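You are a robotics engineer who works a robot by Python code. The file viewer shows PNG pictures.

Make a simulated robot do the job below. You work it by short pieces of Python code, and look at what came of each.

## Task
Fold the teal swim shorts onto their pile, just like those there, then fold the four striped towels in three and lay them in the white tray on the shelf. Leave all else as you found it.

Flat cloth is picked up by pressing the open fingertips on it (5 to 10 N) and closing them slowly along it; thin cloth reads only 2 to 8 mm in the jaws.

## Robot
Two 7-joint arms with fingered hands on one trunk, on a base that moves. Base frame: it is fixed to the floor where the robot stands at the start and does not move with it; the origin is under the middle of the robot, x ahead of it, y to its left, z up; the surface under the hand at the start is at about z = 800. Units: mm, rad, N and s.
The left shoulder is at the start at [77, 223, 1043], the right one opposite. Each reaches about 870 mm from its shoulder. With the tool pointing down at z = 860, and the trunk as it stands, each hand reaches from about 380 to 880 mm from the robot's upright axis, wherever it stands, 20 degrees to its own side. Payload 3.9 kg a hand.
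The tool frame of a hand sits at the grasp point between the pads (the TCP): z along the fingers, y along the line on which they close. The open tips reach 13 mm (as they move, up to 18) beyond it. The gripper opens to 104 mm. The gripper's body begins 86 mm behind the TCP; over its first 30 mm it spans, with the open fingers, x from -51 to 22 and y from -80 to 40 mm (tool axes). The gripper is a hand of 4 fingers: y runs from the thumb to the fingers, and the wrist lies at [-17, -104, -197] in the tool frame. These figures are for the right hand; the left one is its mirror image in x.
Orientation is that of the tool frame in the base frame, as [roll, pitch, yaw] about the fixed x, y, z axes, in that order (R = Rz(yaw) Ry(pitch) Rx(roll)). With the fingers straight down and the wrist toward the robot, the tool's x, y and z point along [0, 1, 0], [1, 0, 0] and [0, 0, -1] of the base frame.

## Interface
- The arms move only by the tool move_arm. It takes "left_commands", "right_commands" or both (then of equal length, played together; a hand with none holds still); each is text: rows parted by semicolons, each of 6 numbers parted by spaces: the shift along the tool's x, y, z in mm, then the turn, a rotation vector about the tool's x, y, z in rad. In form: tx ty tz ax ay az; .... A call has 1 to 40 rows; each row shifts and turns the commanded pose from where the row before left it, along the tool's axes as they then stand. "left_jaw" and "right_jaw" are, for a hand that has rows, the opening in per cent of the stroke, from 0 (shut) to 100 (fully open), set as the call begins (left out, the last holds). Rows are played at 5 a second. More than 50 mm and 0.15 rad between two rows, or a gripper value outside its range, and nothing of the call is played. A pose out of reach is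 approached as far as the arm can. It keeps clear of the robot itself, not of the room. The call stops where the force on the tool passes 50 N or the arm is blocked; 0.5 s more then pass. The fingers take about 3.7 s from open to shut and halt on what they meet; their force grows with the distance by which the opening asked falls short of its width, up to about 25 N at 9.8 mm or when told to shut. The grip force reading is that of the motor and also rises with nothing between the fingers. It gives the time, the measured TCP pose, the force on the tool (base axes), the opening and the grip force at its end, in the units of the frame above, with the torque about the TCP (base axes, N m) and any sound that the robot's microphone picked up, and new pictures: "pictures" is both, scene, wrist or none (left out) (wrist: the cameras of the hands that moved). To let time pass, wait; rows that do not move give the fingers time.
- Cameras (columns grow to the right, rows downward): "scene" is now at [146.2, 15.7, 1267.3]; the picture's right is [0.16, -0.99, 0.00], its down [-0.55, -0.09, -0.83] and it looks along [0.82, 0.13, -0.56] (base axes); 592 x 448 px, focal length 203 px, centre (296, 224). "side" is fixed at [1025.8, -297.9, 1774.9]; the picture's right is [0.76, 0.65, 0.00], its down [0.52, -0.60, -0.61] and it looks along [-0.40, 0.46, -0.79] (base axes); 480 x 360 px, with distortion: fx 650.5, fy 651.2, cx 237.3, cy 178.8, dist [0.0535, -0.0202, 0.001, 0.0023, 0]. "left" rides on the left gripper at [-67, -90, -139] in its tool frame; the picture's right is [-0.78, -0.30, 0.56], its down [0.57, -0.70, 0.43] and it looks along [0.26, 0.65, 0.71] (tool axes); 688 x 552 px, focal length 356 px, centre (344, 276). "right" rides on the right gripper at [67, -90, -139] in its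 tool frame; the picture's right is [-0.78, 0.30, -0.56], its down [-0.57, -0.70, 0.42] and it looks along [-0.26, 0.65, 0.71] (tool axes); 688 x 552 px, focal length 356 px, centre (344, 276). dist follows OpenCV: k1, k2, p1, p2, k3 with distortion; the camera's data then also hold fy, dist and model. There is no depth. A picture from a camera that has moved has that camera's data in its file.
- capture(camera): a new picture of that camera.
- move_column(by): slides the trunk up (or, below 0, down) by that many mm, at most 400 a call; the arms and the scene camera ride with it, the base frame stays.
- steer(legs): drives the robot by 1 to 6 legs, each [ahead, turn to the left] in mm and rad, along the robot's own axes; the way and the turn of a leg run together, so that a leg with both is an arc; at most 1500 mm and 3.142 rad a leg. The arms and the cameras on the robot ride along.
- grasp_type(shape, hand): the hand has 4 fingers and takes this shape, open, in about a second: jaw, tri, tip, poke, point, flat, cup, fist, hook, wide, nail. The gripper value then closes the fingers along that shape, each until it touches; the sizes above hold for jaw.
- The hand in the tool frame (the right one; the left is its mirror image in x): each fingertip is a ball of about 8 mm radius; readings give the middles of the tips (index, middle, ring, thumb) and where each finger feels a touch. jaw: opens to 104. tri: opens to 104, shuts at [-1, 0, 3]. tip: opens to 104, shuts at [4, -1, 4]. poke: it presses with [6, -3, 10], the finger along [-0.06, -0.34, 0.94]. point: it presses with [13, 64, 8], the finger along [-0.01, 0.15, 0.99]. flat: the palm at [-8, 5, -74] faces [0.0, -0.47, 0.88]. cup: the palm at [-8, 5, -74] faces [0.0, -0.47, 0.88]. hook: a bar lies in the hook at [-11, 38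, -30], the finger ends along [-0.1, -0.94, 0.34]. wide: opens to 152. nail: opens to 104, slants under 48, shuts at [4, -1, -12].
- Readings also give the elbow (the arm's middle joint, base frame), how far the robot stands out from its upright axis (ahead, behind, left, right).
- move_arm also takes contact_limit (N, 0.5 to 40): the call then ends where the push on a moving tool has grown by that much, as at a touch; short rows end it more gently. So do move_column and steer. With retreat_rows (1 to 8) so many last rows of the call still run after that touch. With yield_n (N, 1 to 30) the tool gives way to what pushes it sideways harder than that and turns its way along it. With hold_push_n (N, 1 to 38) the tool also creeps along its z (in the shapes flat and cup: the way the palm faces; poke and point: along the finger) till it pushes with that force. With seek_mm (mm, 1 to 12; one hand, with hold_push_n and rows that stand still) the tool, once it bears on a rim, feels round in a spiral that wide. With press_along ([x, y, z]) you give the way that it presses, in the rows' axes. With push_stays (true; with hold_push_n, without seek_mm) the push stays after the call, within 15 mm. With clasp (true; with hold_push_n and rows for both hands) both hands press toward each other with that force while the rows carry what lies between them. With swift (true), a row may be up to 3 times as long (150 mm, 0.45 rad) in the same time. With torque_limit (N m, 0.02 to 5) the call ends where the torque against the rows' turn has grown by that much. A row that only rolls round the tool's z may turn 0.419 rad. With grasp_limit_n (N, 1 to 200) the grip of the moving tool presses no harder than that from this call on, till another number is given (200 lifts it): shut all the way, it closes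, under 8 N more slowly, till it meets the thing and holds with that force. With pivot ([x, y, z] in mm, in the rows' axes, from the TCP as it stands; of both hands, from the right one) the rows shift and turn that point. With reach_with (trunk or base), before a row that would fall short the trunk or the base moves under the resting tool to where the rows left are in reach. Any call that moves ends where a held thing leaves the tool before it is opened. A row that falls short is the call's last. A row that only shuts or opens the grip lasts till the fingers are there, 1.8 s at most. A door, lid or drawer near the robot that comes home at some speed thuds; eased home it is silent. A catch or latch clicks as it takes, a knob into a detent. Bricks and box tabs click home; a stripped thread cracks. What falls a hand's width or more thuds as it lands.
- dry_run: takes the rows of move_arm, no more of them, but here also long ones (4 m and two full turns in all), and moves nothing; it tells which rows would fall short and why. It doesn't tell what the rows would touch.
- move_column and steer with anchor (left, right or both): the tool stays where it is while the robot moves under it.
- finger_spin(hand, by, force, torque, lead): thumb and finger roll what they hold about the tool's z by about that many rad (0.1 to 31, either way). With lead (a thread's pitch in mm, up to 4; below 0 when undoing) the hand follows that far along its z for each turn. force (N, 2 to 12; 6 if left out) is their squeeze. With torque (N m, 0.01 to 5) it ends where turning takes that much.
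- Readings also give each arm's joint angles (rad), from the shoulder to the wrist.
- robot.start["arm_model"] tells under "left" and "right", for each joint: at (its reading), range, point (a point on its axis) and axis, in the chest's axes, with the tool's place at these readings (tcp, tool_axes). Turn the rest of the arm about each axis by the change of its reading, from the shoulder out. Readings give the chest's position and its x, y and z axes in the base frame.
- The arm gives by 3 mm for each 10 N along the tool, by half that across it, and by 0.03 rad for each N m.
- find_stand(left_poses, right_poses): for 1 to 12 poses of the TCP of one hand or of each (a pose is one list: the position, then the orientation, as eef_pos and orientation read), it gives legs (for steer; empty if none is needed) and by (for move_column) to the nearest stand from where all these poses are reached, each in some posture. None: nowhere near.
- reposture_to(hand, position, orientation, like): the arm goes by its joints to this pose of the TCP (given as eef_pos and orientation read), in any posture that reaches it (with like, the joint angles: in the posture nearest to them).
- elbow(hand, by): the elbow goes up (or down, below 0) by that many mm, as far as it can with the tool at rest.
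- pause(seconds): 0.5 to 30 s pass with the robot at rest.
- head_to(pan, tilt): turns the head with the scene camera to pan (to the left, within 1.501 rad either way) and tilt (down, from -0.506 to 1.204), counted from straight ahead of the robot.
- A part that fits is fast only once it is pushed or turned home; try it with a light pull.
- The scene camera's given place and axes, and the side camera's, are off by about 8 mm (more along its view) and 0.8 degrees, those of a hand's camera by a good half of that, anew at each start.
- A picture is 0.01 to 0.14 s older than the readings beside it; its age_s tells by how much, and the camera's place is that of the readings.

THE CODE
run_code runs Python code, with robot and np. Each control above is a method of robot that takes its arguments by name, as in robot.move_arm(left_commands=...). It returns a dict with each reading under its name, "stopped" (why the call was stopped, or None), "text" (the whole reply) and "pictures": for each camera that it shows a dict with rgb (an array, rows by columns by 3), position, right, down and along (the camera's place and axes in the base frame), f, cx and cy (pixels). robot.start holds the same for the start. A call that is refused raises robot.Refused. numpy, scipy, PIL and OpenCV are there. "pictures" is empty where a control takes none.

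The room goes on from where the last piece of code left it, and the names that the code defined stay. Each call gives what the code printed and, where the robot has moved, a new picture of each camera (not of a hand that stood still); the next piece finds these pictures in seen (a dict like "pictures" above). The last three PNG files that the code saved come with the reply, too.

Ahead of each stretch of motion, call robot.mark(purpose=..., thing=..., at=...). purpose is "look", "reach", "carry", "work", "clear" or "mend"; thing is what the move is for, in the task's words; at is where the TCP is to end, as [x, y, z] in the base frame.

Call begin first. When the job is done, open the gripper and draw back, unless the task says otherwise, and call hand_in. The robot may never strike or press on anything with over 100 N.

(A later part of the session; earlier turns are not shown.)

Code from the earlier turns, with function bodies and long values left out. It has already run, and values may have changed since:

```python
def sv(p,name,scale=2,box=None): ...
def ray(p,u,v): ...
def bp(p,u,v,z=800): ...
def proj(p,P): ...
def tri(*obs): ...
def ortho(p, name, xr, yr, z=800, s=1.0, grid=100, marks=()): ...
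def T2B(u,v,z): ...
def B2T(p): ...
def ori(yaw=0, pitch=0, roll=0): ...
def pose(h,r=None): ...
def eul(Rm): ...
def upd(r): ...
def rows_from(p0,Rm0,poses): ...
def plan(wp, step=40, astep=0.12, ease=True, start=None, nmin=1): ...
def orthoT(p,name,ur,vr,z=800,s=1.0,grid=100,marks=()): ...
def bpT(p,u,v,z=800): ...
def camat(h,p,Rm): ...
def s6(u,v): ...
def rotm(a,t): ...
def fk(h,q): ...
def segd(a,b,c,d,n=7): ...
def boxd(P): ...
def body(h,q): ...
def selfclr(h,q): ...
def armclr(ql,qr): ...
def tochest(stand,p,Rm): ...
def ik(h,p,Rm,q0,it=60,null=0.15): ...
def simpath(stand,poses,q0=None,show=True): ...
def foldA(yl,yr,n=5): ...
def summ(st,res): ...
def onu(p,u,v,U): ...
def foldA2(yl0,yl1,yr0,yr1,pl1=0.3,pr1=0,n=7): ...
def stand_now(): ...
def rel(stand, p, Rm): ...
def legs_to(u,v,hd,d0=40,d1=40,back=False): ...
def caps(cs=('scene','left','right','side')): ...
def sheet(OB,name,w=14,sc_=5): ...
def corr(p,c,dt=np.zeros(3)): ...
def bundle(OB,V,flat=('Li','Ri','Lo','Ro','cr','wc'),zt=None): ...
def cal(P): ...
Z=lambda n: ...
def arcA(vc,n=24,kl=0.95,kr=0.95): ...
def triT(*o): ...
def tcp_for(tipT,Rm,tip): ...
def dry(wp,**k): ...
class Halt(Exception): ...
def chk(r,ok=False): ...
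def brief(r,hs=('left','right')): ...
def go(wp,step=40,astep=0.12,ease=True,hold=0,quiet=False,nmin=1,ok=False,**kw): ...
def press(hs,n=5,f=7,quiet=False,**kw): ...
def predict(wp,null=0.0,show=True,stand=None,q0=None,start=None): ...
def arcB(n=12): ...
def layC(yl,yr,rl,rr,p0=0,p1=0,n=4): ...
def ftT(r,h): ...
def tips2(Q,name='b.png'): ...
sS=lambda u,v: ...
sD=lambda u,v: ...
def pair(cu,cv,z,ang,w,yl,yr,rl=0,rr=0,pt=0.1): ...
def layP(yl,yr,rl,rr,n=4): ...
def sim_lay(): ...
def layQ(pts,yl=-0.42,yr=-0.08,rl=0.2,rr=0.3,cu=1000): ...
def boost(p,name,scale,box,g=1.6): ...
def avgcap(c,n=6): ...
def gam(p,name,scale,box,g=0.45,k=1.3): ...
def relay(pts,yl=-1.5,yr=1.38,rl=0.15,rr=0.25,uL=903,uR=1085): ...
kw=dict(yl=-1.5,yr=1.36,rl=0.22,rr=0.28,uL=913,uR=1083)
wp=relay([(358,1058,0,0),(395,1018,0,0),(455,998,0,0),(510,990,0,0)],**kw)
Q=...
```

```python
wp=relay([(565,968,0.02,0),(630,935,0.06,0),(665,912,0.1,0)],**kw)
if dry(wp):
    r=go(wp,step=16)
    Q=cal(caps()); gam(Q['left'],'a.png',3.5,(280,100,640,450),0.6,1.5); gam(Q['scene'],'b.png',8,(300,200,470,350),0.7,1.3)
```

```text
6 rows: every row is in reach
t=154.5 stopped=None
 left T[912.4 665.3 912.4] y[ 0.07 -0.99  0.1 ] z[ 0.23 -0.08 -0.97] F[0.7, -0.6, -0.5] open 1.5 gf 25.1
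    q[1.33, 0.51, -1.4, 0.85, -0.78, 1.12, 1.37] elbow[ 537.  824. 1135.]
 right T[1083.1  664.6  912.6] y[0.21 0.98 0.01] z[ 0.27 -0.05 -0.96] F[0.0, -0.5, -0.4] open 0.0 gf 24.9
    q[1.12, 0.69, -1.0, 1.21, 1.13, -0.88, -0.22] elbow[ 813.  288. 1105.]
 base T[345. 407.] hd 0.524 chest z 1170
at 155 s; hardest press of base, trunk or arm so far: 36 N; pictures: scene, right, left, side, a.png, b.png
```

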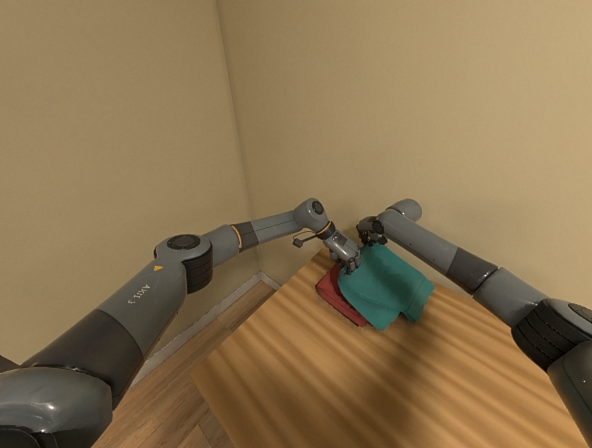

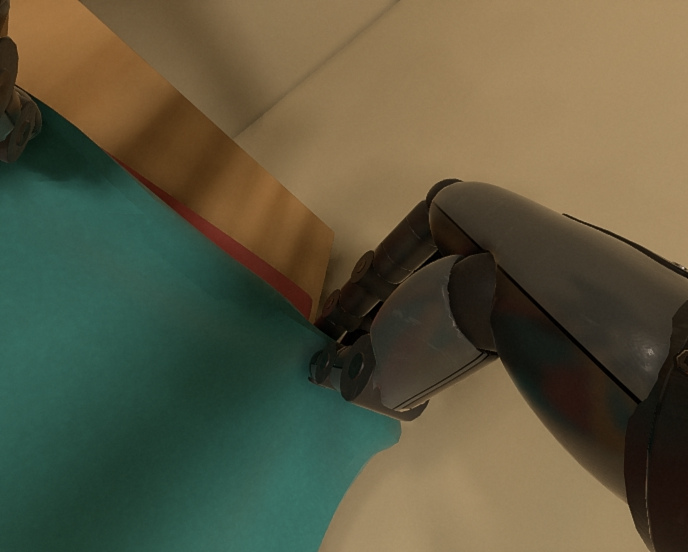

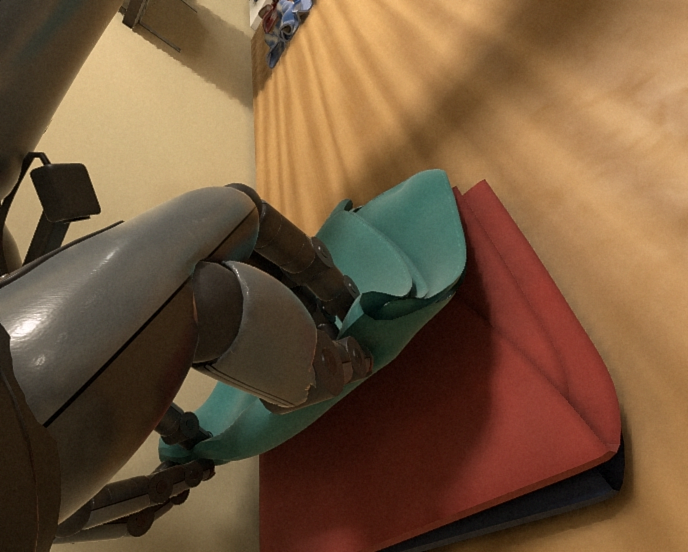

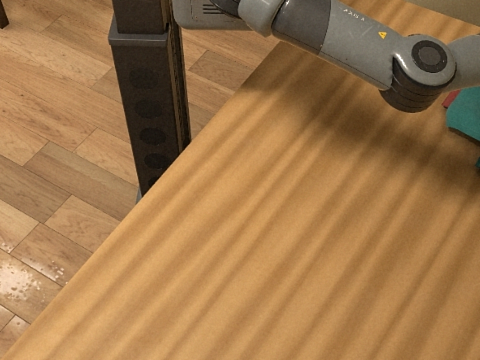

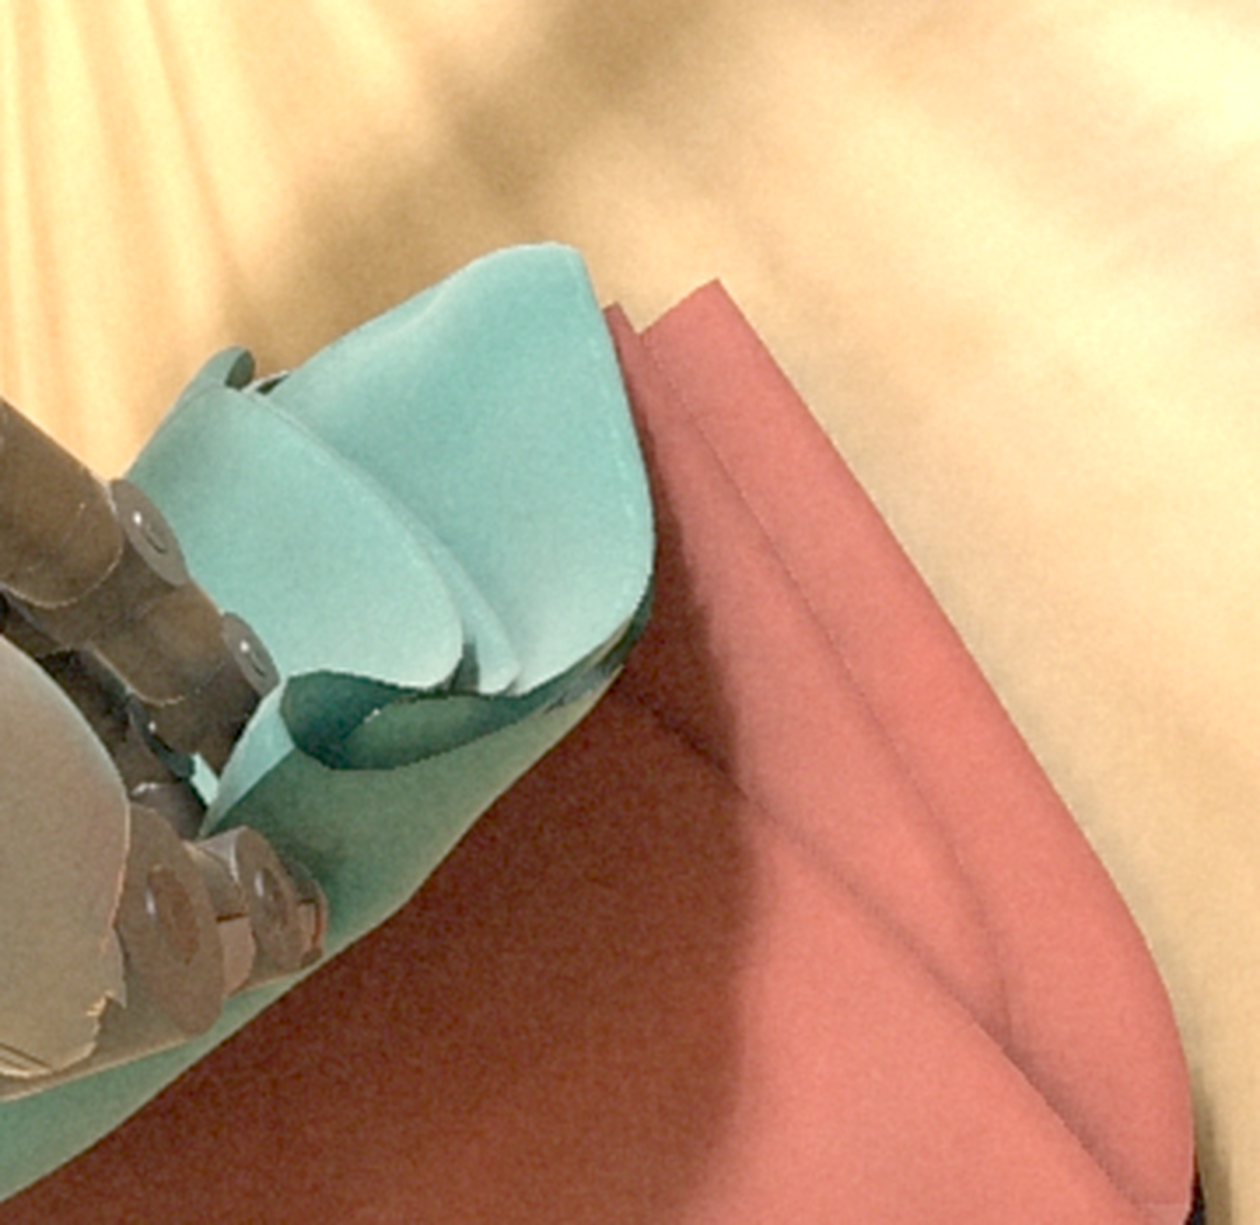

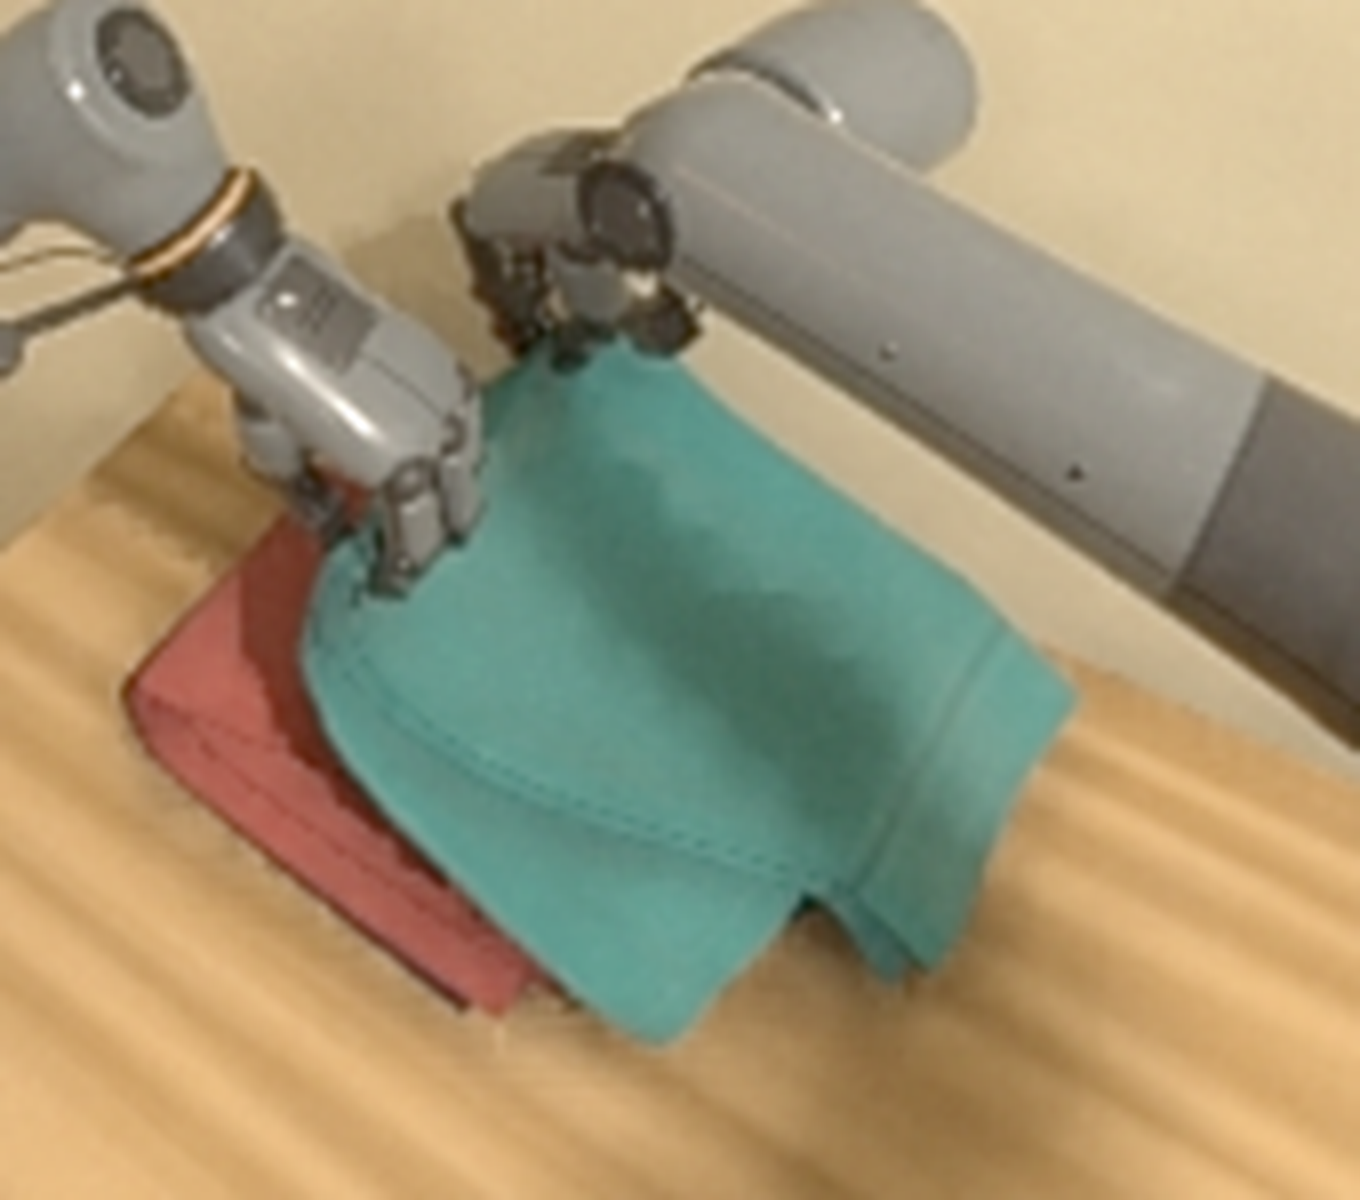

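```python
kw2=dict(yl=-1.5,yr=1.36,rl=0.22,rr=0.28,uL=909,uR=1079)
wp=relay([(700,885,0.12,0),(723,861,0.14,0)],**kw2)
if dry(wp):
    r=go(wp,step=14)
    robot.mark(purpose='clear',thing='teal swim shorts on their pile',at=T2B(965,370,975).round().tolist())
    pl,Rl=pose('left');pr,Rr=pose('right')
    r=go({'left':[(pl+T2B(0,3,10),Rl)],'right':[(pr+T2B(0,3,10),Rr)]},nmin=5,ease=False,left_jaw=35,right_jaw=35,quiet=True)
    wp={'left':[(pl+T2B(-12,3,60),Rl),(T2B(830,700,935),ori(-0.8,0.35)),(T2B(770,640,895),ori(-0.15,0.6))],'right':[(pr+T2B(-12,-3,60),Rr),(T2B(1020,560,960),ori(1.1,0.05,-0.1)),(T2B(960,385,960),ori(0.75,0.1))]}
    predict(wp); dry(wp)
```

```text
2 rows: every row is in reach
t=160.4 stopped=None
 left T[909.  722.5 861.4] y[ 0.07 -0.99  0.14] z[ 0.22 -0.12 -0.97] F[0.4, -1.3, 0.6] open 1.7 gf 24.6
    q[1.25, 0.44, -1.4, 0.58, -0.71, 1.24, 1.14] elbow[ 538.  810. 1103.]
 right T[1078.4  722.5  861. ] y[ 0.21  0.98 -0.01] z[ 0.27 -0.07 -0.96] F[0.3, -0.8, 0.5] open 0.0 gf 25.3
    q[1.19, 0.42, -1.05, 0.84, 1.12, -0.78, -0.29] elbow[ 790.  365. 1095.]
 base T[345. 407.] hd 0.524 chest z 1171
{'err': 0.0, 'elbz': 1104.94, 'self': 115.93, 'arms': 58.44, 'lim': 0.62, 'q4': 2.29, 'shelf': 305.71, 'wall': 66.23} {'left': ([1.27, 1.1, -1.94, 2.15, -0.71, -0.76, 2.18], [391.0, 920.0, 1168.0]), 'right': ([0.1, 1.93, -0.42, 2.29, 1.03, -0.48, 0.87], [679.0, 26.0, 1264.0])}
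15 rows: every row is in reach
at 162 s; hardest press of base, trunk or arm so far: 36 N; pictures: scene, right, left, side
```

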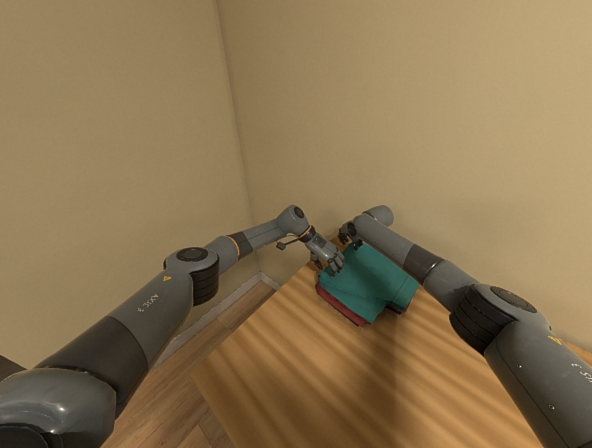

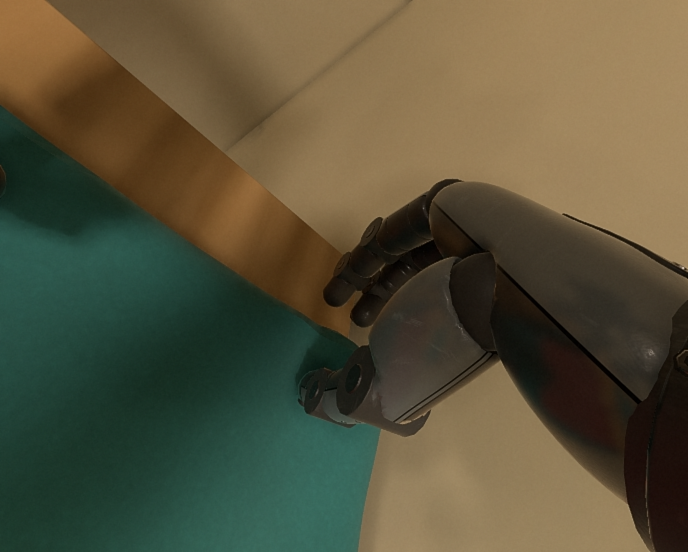

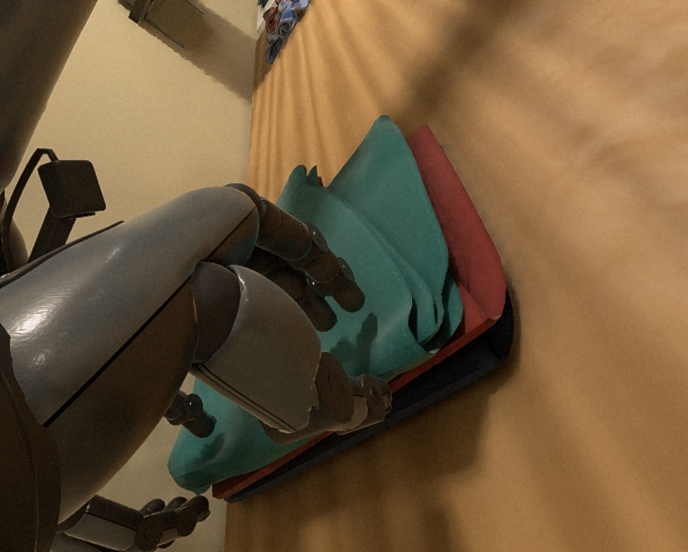

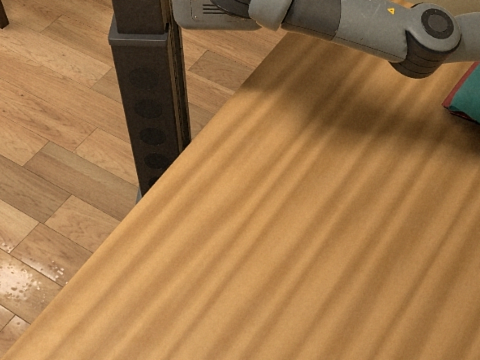

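```python
r=go(wp)
Q=cal(caps()); Lq=avgcap('left',4); gam(Lq,'a.png',6,(310,200,550,420),0.5,1.6); orthoT(Q['scene'],'b.png',(780,1200),(420,850),z=838,s=2,grid=50); gam(Q['right'],'c.png',3.5,(0,0,400,330),0.6,1.4)
```

```text
t=166.1 stopped=None
 left T[769.8 639.  895.1] y[ 0.82 -0.12  0.56] z[ 0.56 -0.09 -0.83] F[-0.4, -0.2, 0.8] open 35.1 gf 0.0
    q[1.25, 1.12, -1.93, 2.16, -0.71, -0.76, 2.16] elbow[ 390.  921. 1165.]
 right T[960.3 385.7 960.2] y[0.73 0.68 0.1 ] z[ 0.07  0.07 -1.  ] F[0.0, 0.3, 0.3] open 37.1 gf 0.0
    q[0.23, 1.92, -0.55, 2.3, 1.03, -0.49, 0.88] elbow[ 682.   24. 1262.]
 base T[345. 407.] hd 0.524 chest z 1171
at 166 s; hardest press of base, trunk or arm so far: 36 N; pictures: scene, right, left, side, a.png, b.png, c.png
```

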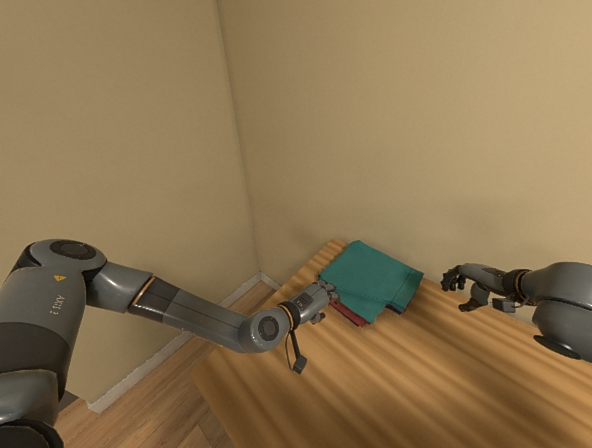

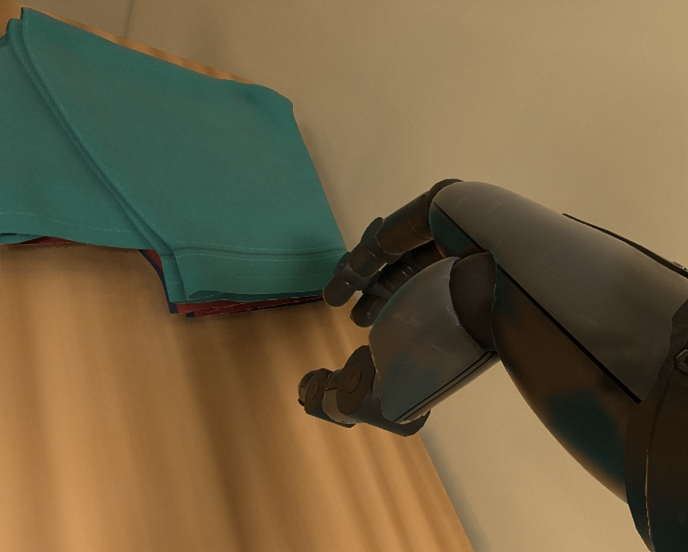

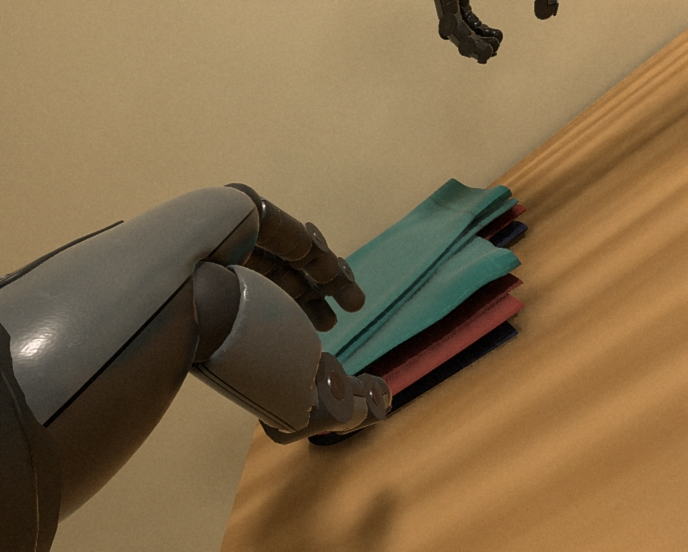

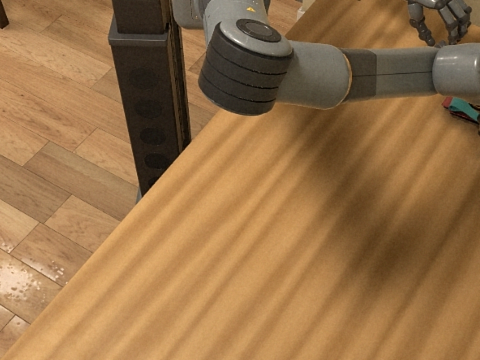

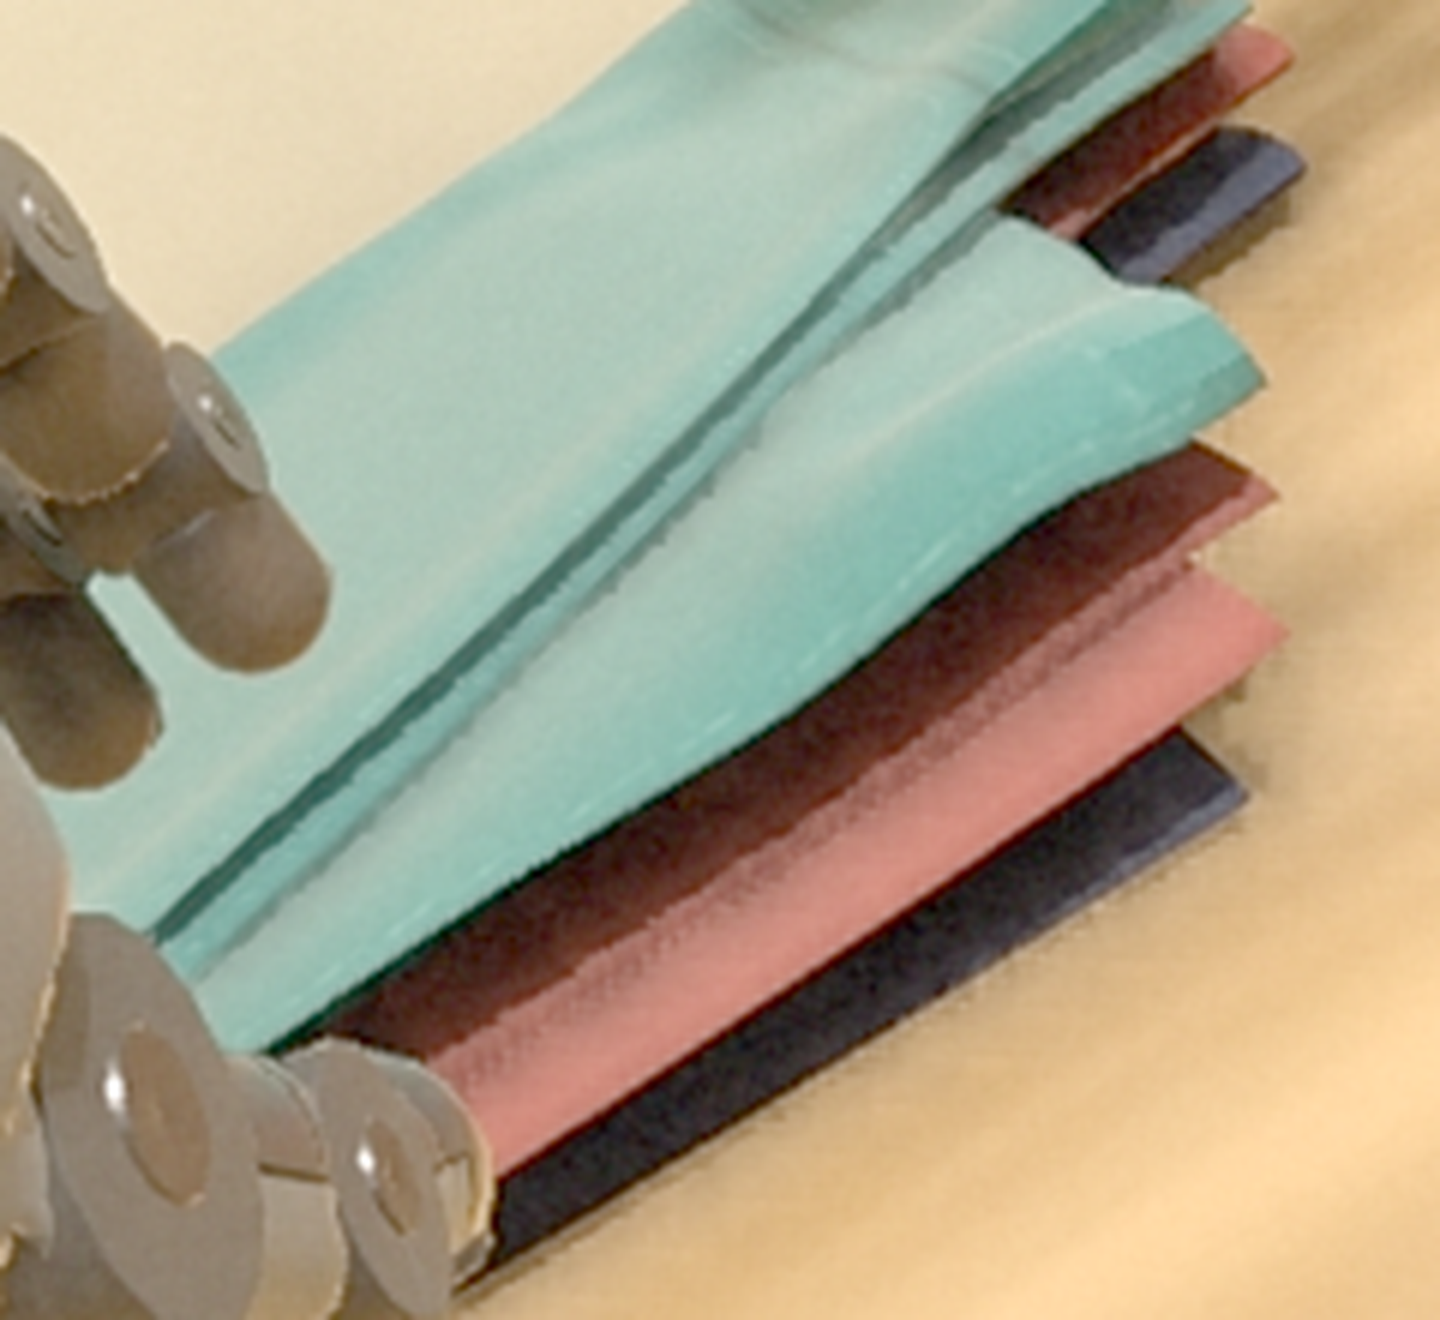

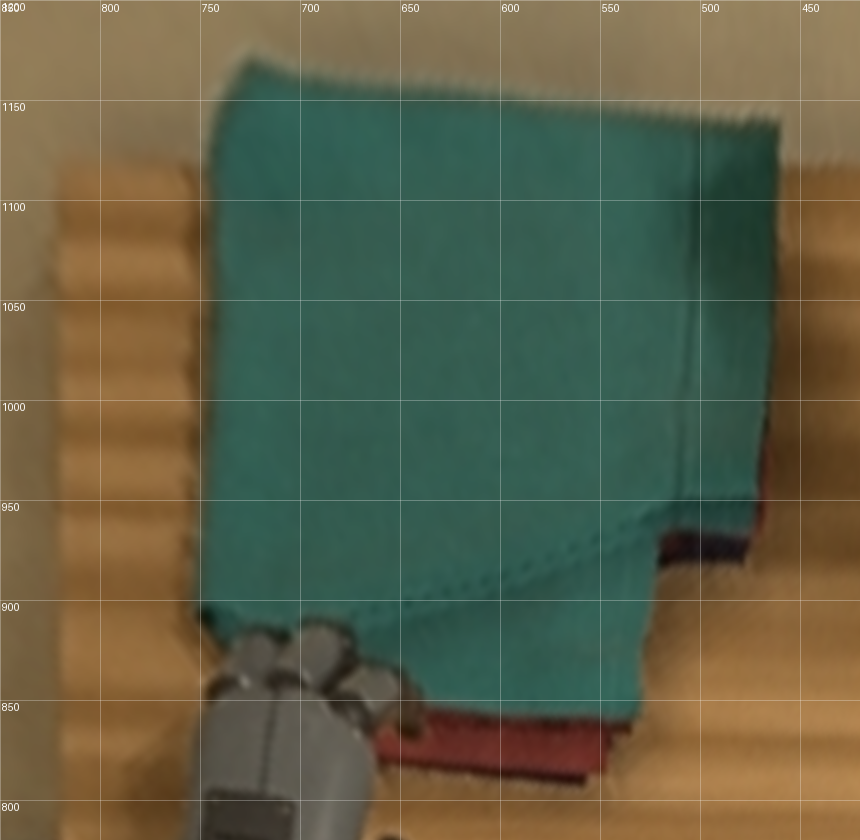

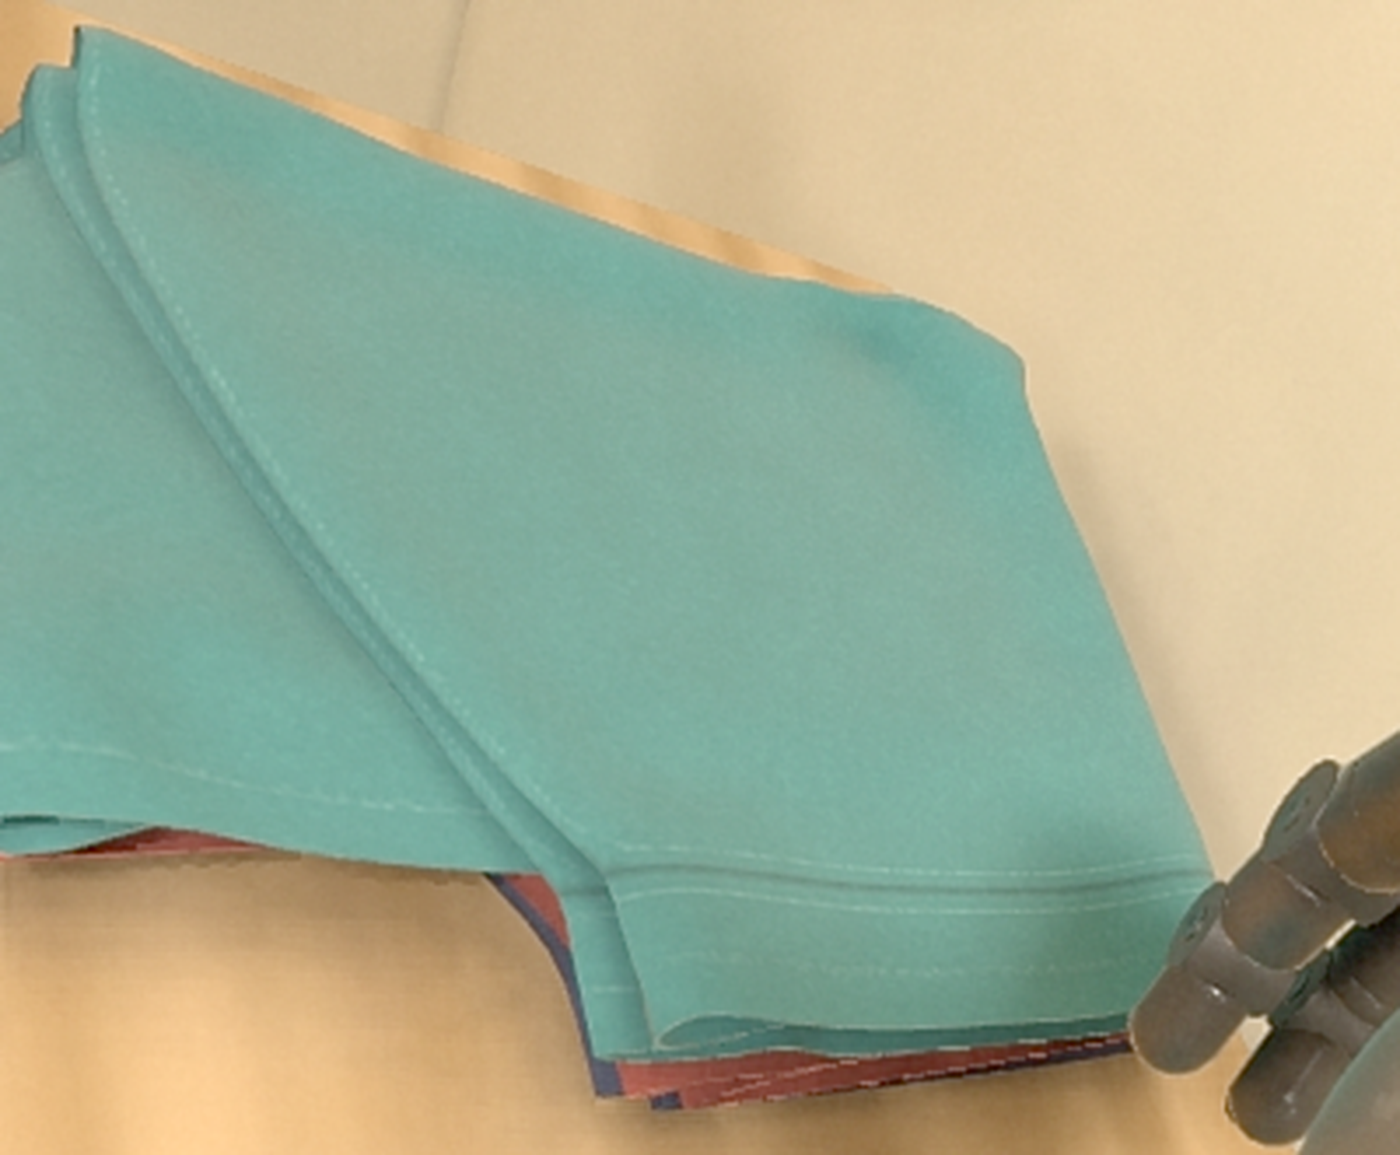

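```python
ST1=(60,-540,0.0,1171)
hl=rel(ST1,T2B(560,-300,965),ori(-0.1,0.05)); hr=rel(ST1,T2B(560,-780,965),ori(0.1,0.05))
print(B2T(hl[0]),B2T(hr[0]))
wp={'left':[hl],'right':[hr]}; predict(wp)
robot.mark(purpose='reach',thing='yellow striped towel',at=T2B(560,-540,965).round().tolist())
if dry(wp):
    r=go(wp,left_jaw=40,right_jaw=40)
    r=chk(robot.steer(legs=[[-230,-0.45],[-70,-0.75],[60,-0.8]])); brief(r)
```

```text
[657.76894933 864.85457499 964.8       ] [897.93571586 449.25870848 964.8       ]
{'err': 2.67, 'elbz': 1176.28, 'self': 149.51, 'arms': 263.95, 'lim': 0.38, 'q4': 2.48, 'shelf': 307.46, 'wall': 184.16} {'left': ([1.84, 1.78, -2.18, 2.48, 0.7, -0.76, 1.36], [225.0, 902.0, 1278.0]), 'right': ([0.38, 1.62, -0.57, 2.46, 0.82, -1.0, 1.13], [714.0, 34.0, 1186.0])}
8 rows: every row is in reach
t=168.2 stopped=None
 left T[657.8 864.9 964.3] y[0.91 0.41 0.05] z[ 0.05  0.02 -1.  ] F[0.2, 0.4, 0.1] open 39.5 gf 0.1
    q[1.8, 1.8, -2.14, 2.48, 0.71, -0.75, 1.34] elbow[ 223.  901. 1275.]
 right T[898.  448.5 964.4] y[0.81 0.59 0.05] z[ 0.04  0.03 -1.  ] F[0.1, 0.0, 0.2] open 41.3 gf 0.0
    q[0.38, 1.61, -0.57, 2.46, 0.82, -1.0, 1.12] elbow[ 715.   32. 1184.]
 base T[345. 407.] hd 0.524 chest z 1171
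t=174.4 stopped=None
 left T[ 371.  -169.   963.5] y[-0.02 -1.    0.05] z[-0.   -0.05 -1.  ] F[0.2, -0.3, 0.5] open 39.5 gf 0.2
    q[1.78, 1.79, -2.14, 2.48, 0.69, -0.75, 1.35] elbow[ 590.  208. 1277.]
 right T[-107.3 -207.8  963.8] y[ 0.18 -0.98  0.05] z[ 0.01 -0.05 -1.  ] F[-0.1, 0.2, 0.2] open 41.3 gf 0.1
    q[0.39, 1.62, -0.59, 2.46, 0.8, -1.0, 1.13] elbow[-405.  134. 1187.]
 base T[ 90. 309.] hd -1.490 chest z 1174
at 174 s; hardest press of base, trunk or arm so far: 36 N; pictures: scene, right, left, side
```

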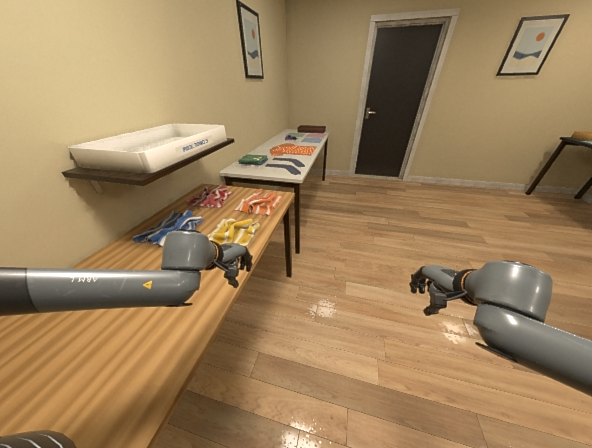

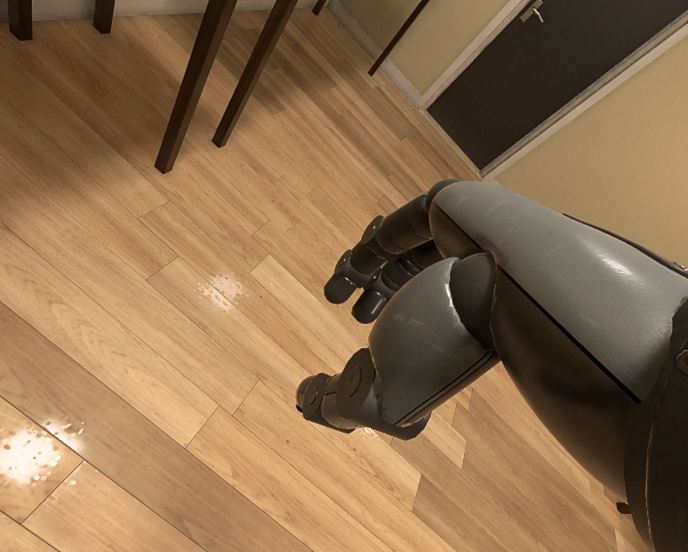

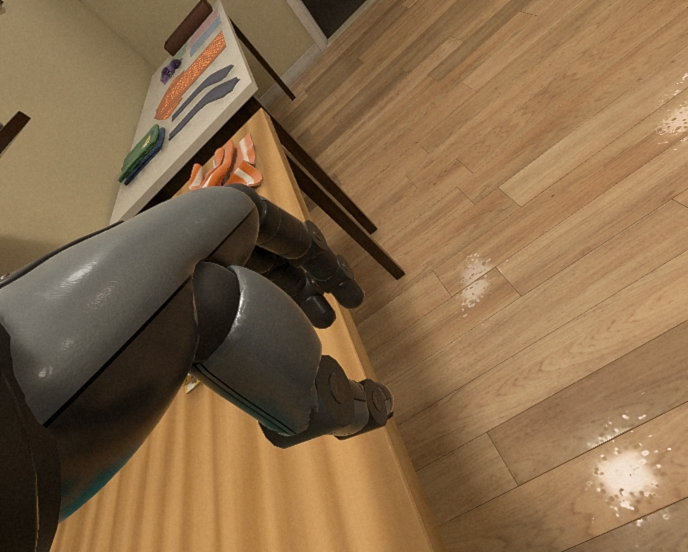

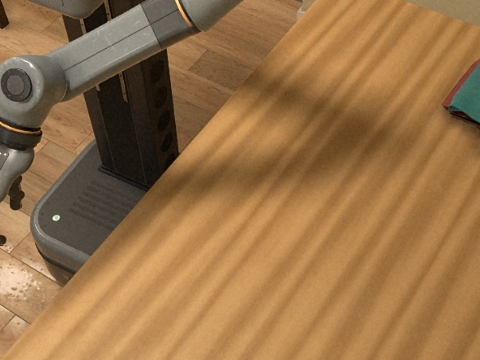

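```python
lg=legs_to(*ST1[:3],d0=100,d1=120); print(lg)
r=chk(robot.steer(legs=lg)); brief(r)
Q=cal(caps()); 
orthoT(Q['scene'],'a.png',(420,1180),(-1150,-250),z=812,s=1.6,grid=50)
gam(Q['scene'],'b.png',4,(170,100,510,380),0.9,1.1)
```

```text
[[100.0, -0.224], [676.2, 0.0], [120.0, 1.714]]
t=183.2 stopped=None
 left T[ 554.1 -305.7  963.6] y[ 0.99 -0.11  0.05] z[ 0.05 -0.01 -1.  ] F[0.2, 0.3, 0.1] open 39.6 gf 0.0
    q[1.78, 1.79, -2.13, 2.48, 0.69, -0.75, 1.35] elbow[ 199.  -55. 1277.]
 right T[ 550.5 -785.5  963.8] y[0.99 0.09 0.05] z[ 0.05  0.   -1.  ] F[0.2, 0.2, 0.0] open 41.3 gf 0.0
    q[0.39, 1.61, -0.59, 2.46, 0.8, -1.0, 1.13] elbow[  184. -1054.  1186.]
 base T[  53. -543.] hd -0.010 chest z 1174
at 183 s; hardest press of base, trunk or arm so far: 36 N; pictures: scene, right, left, side, a.png, b.png
```

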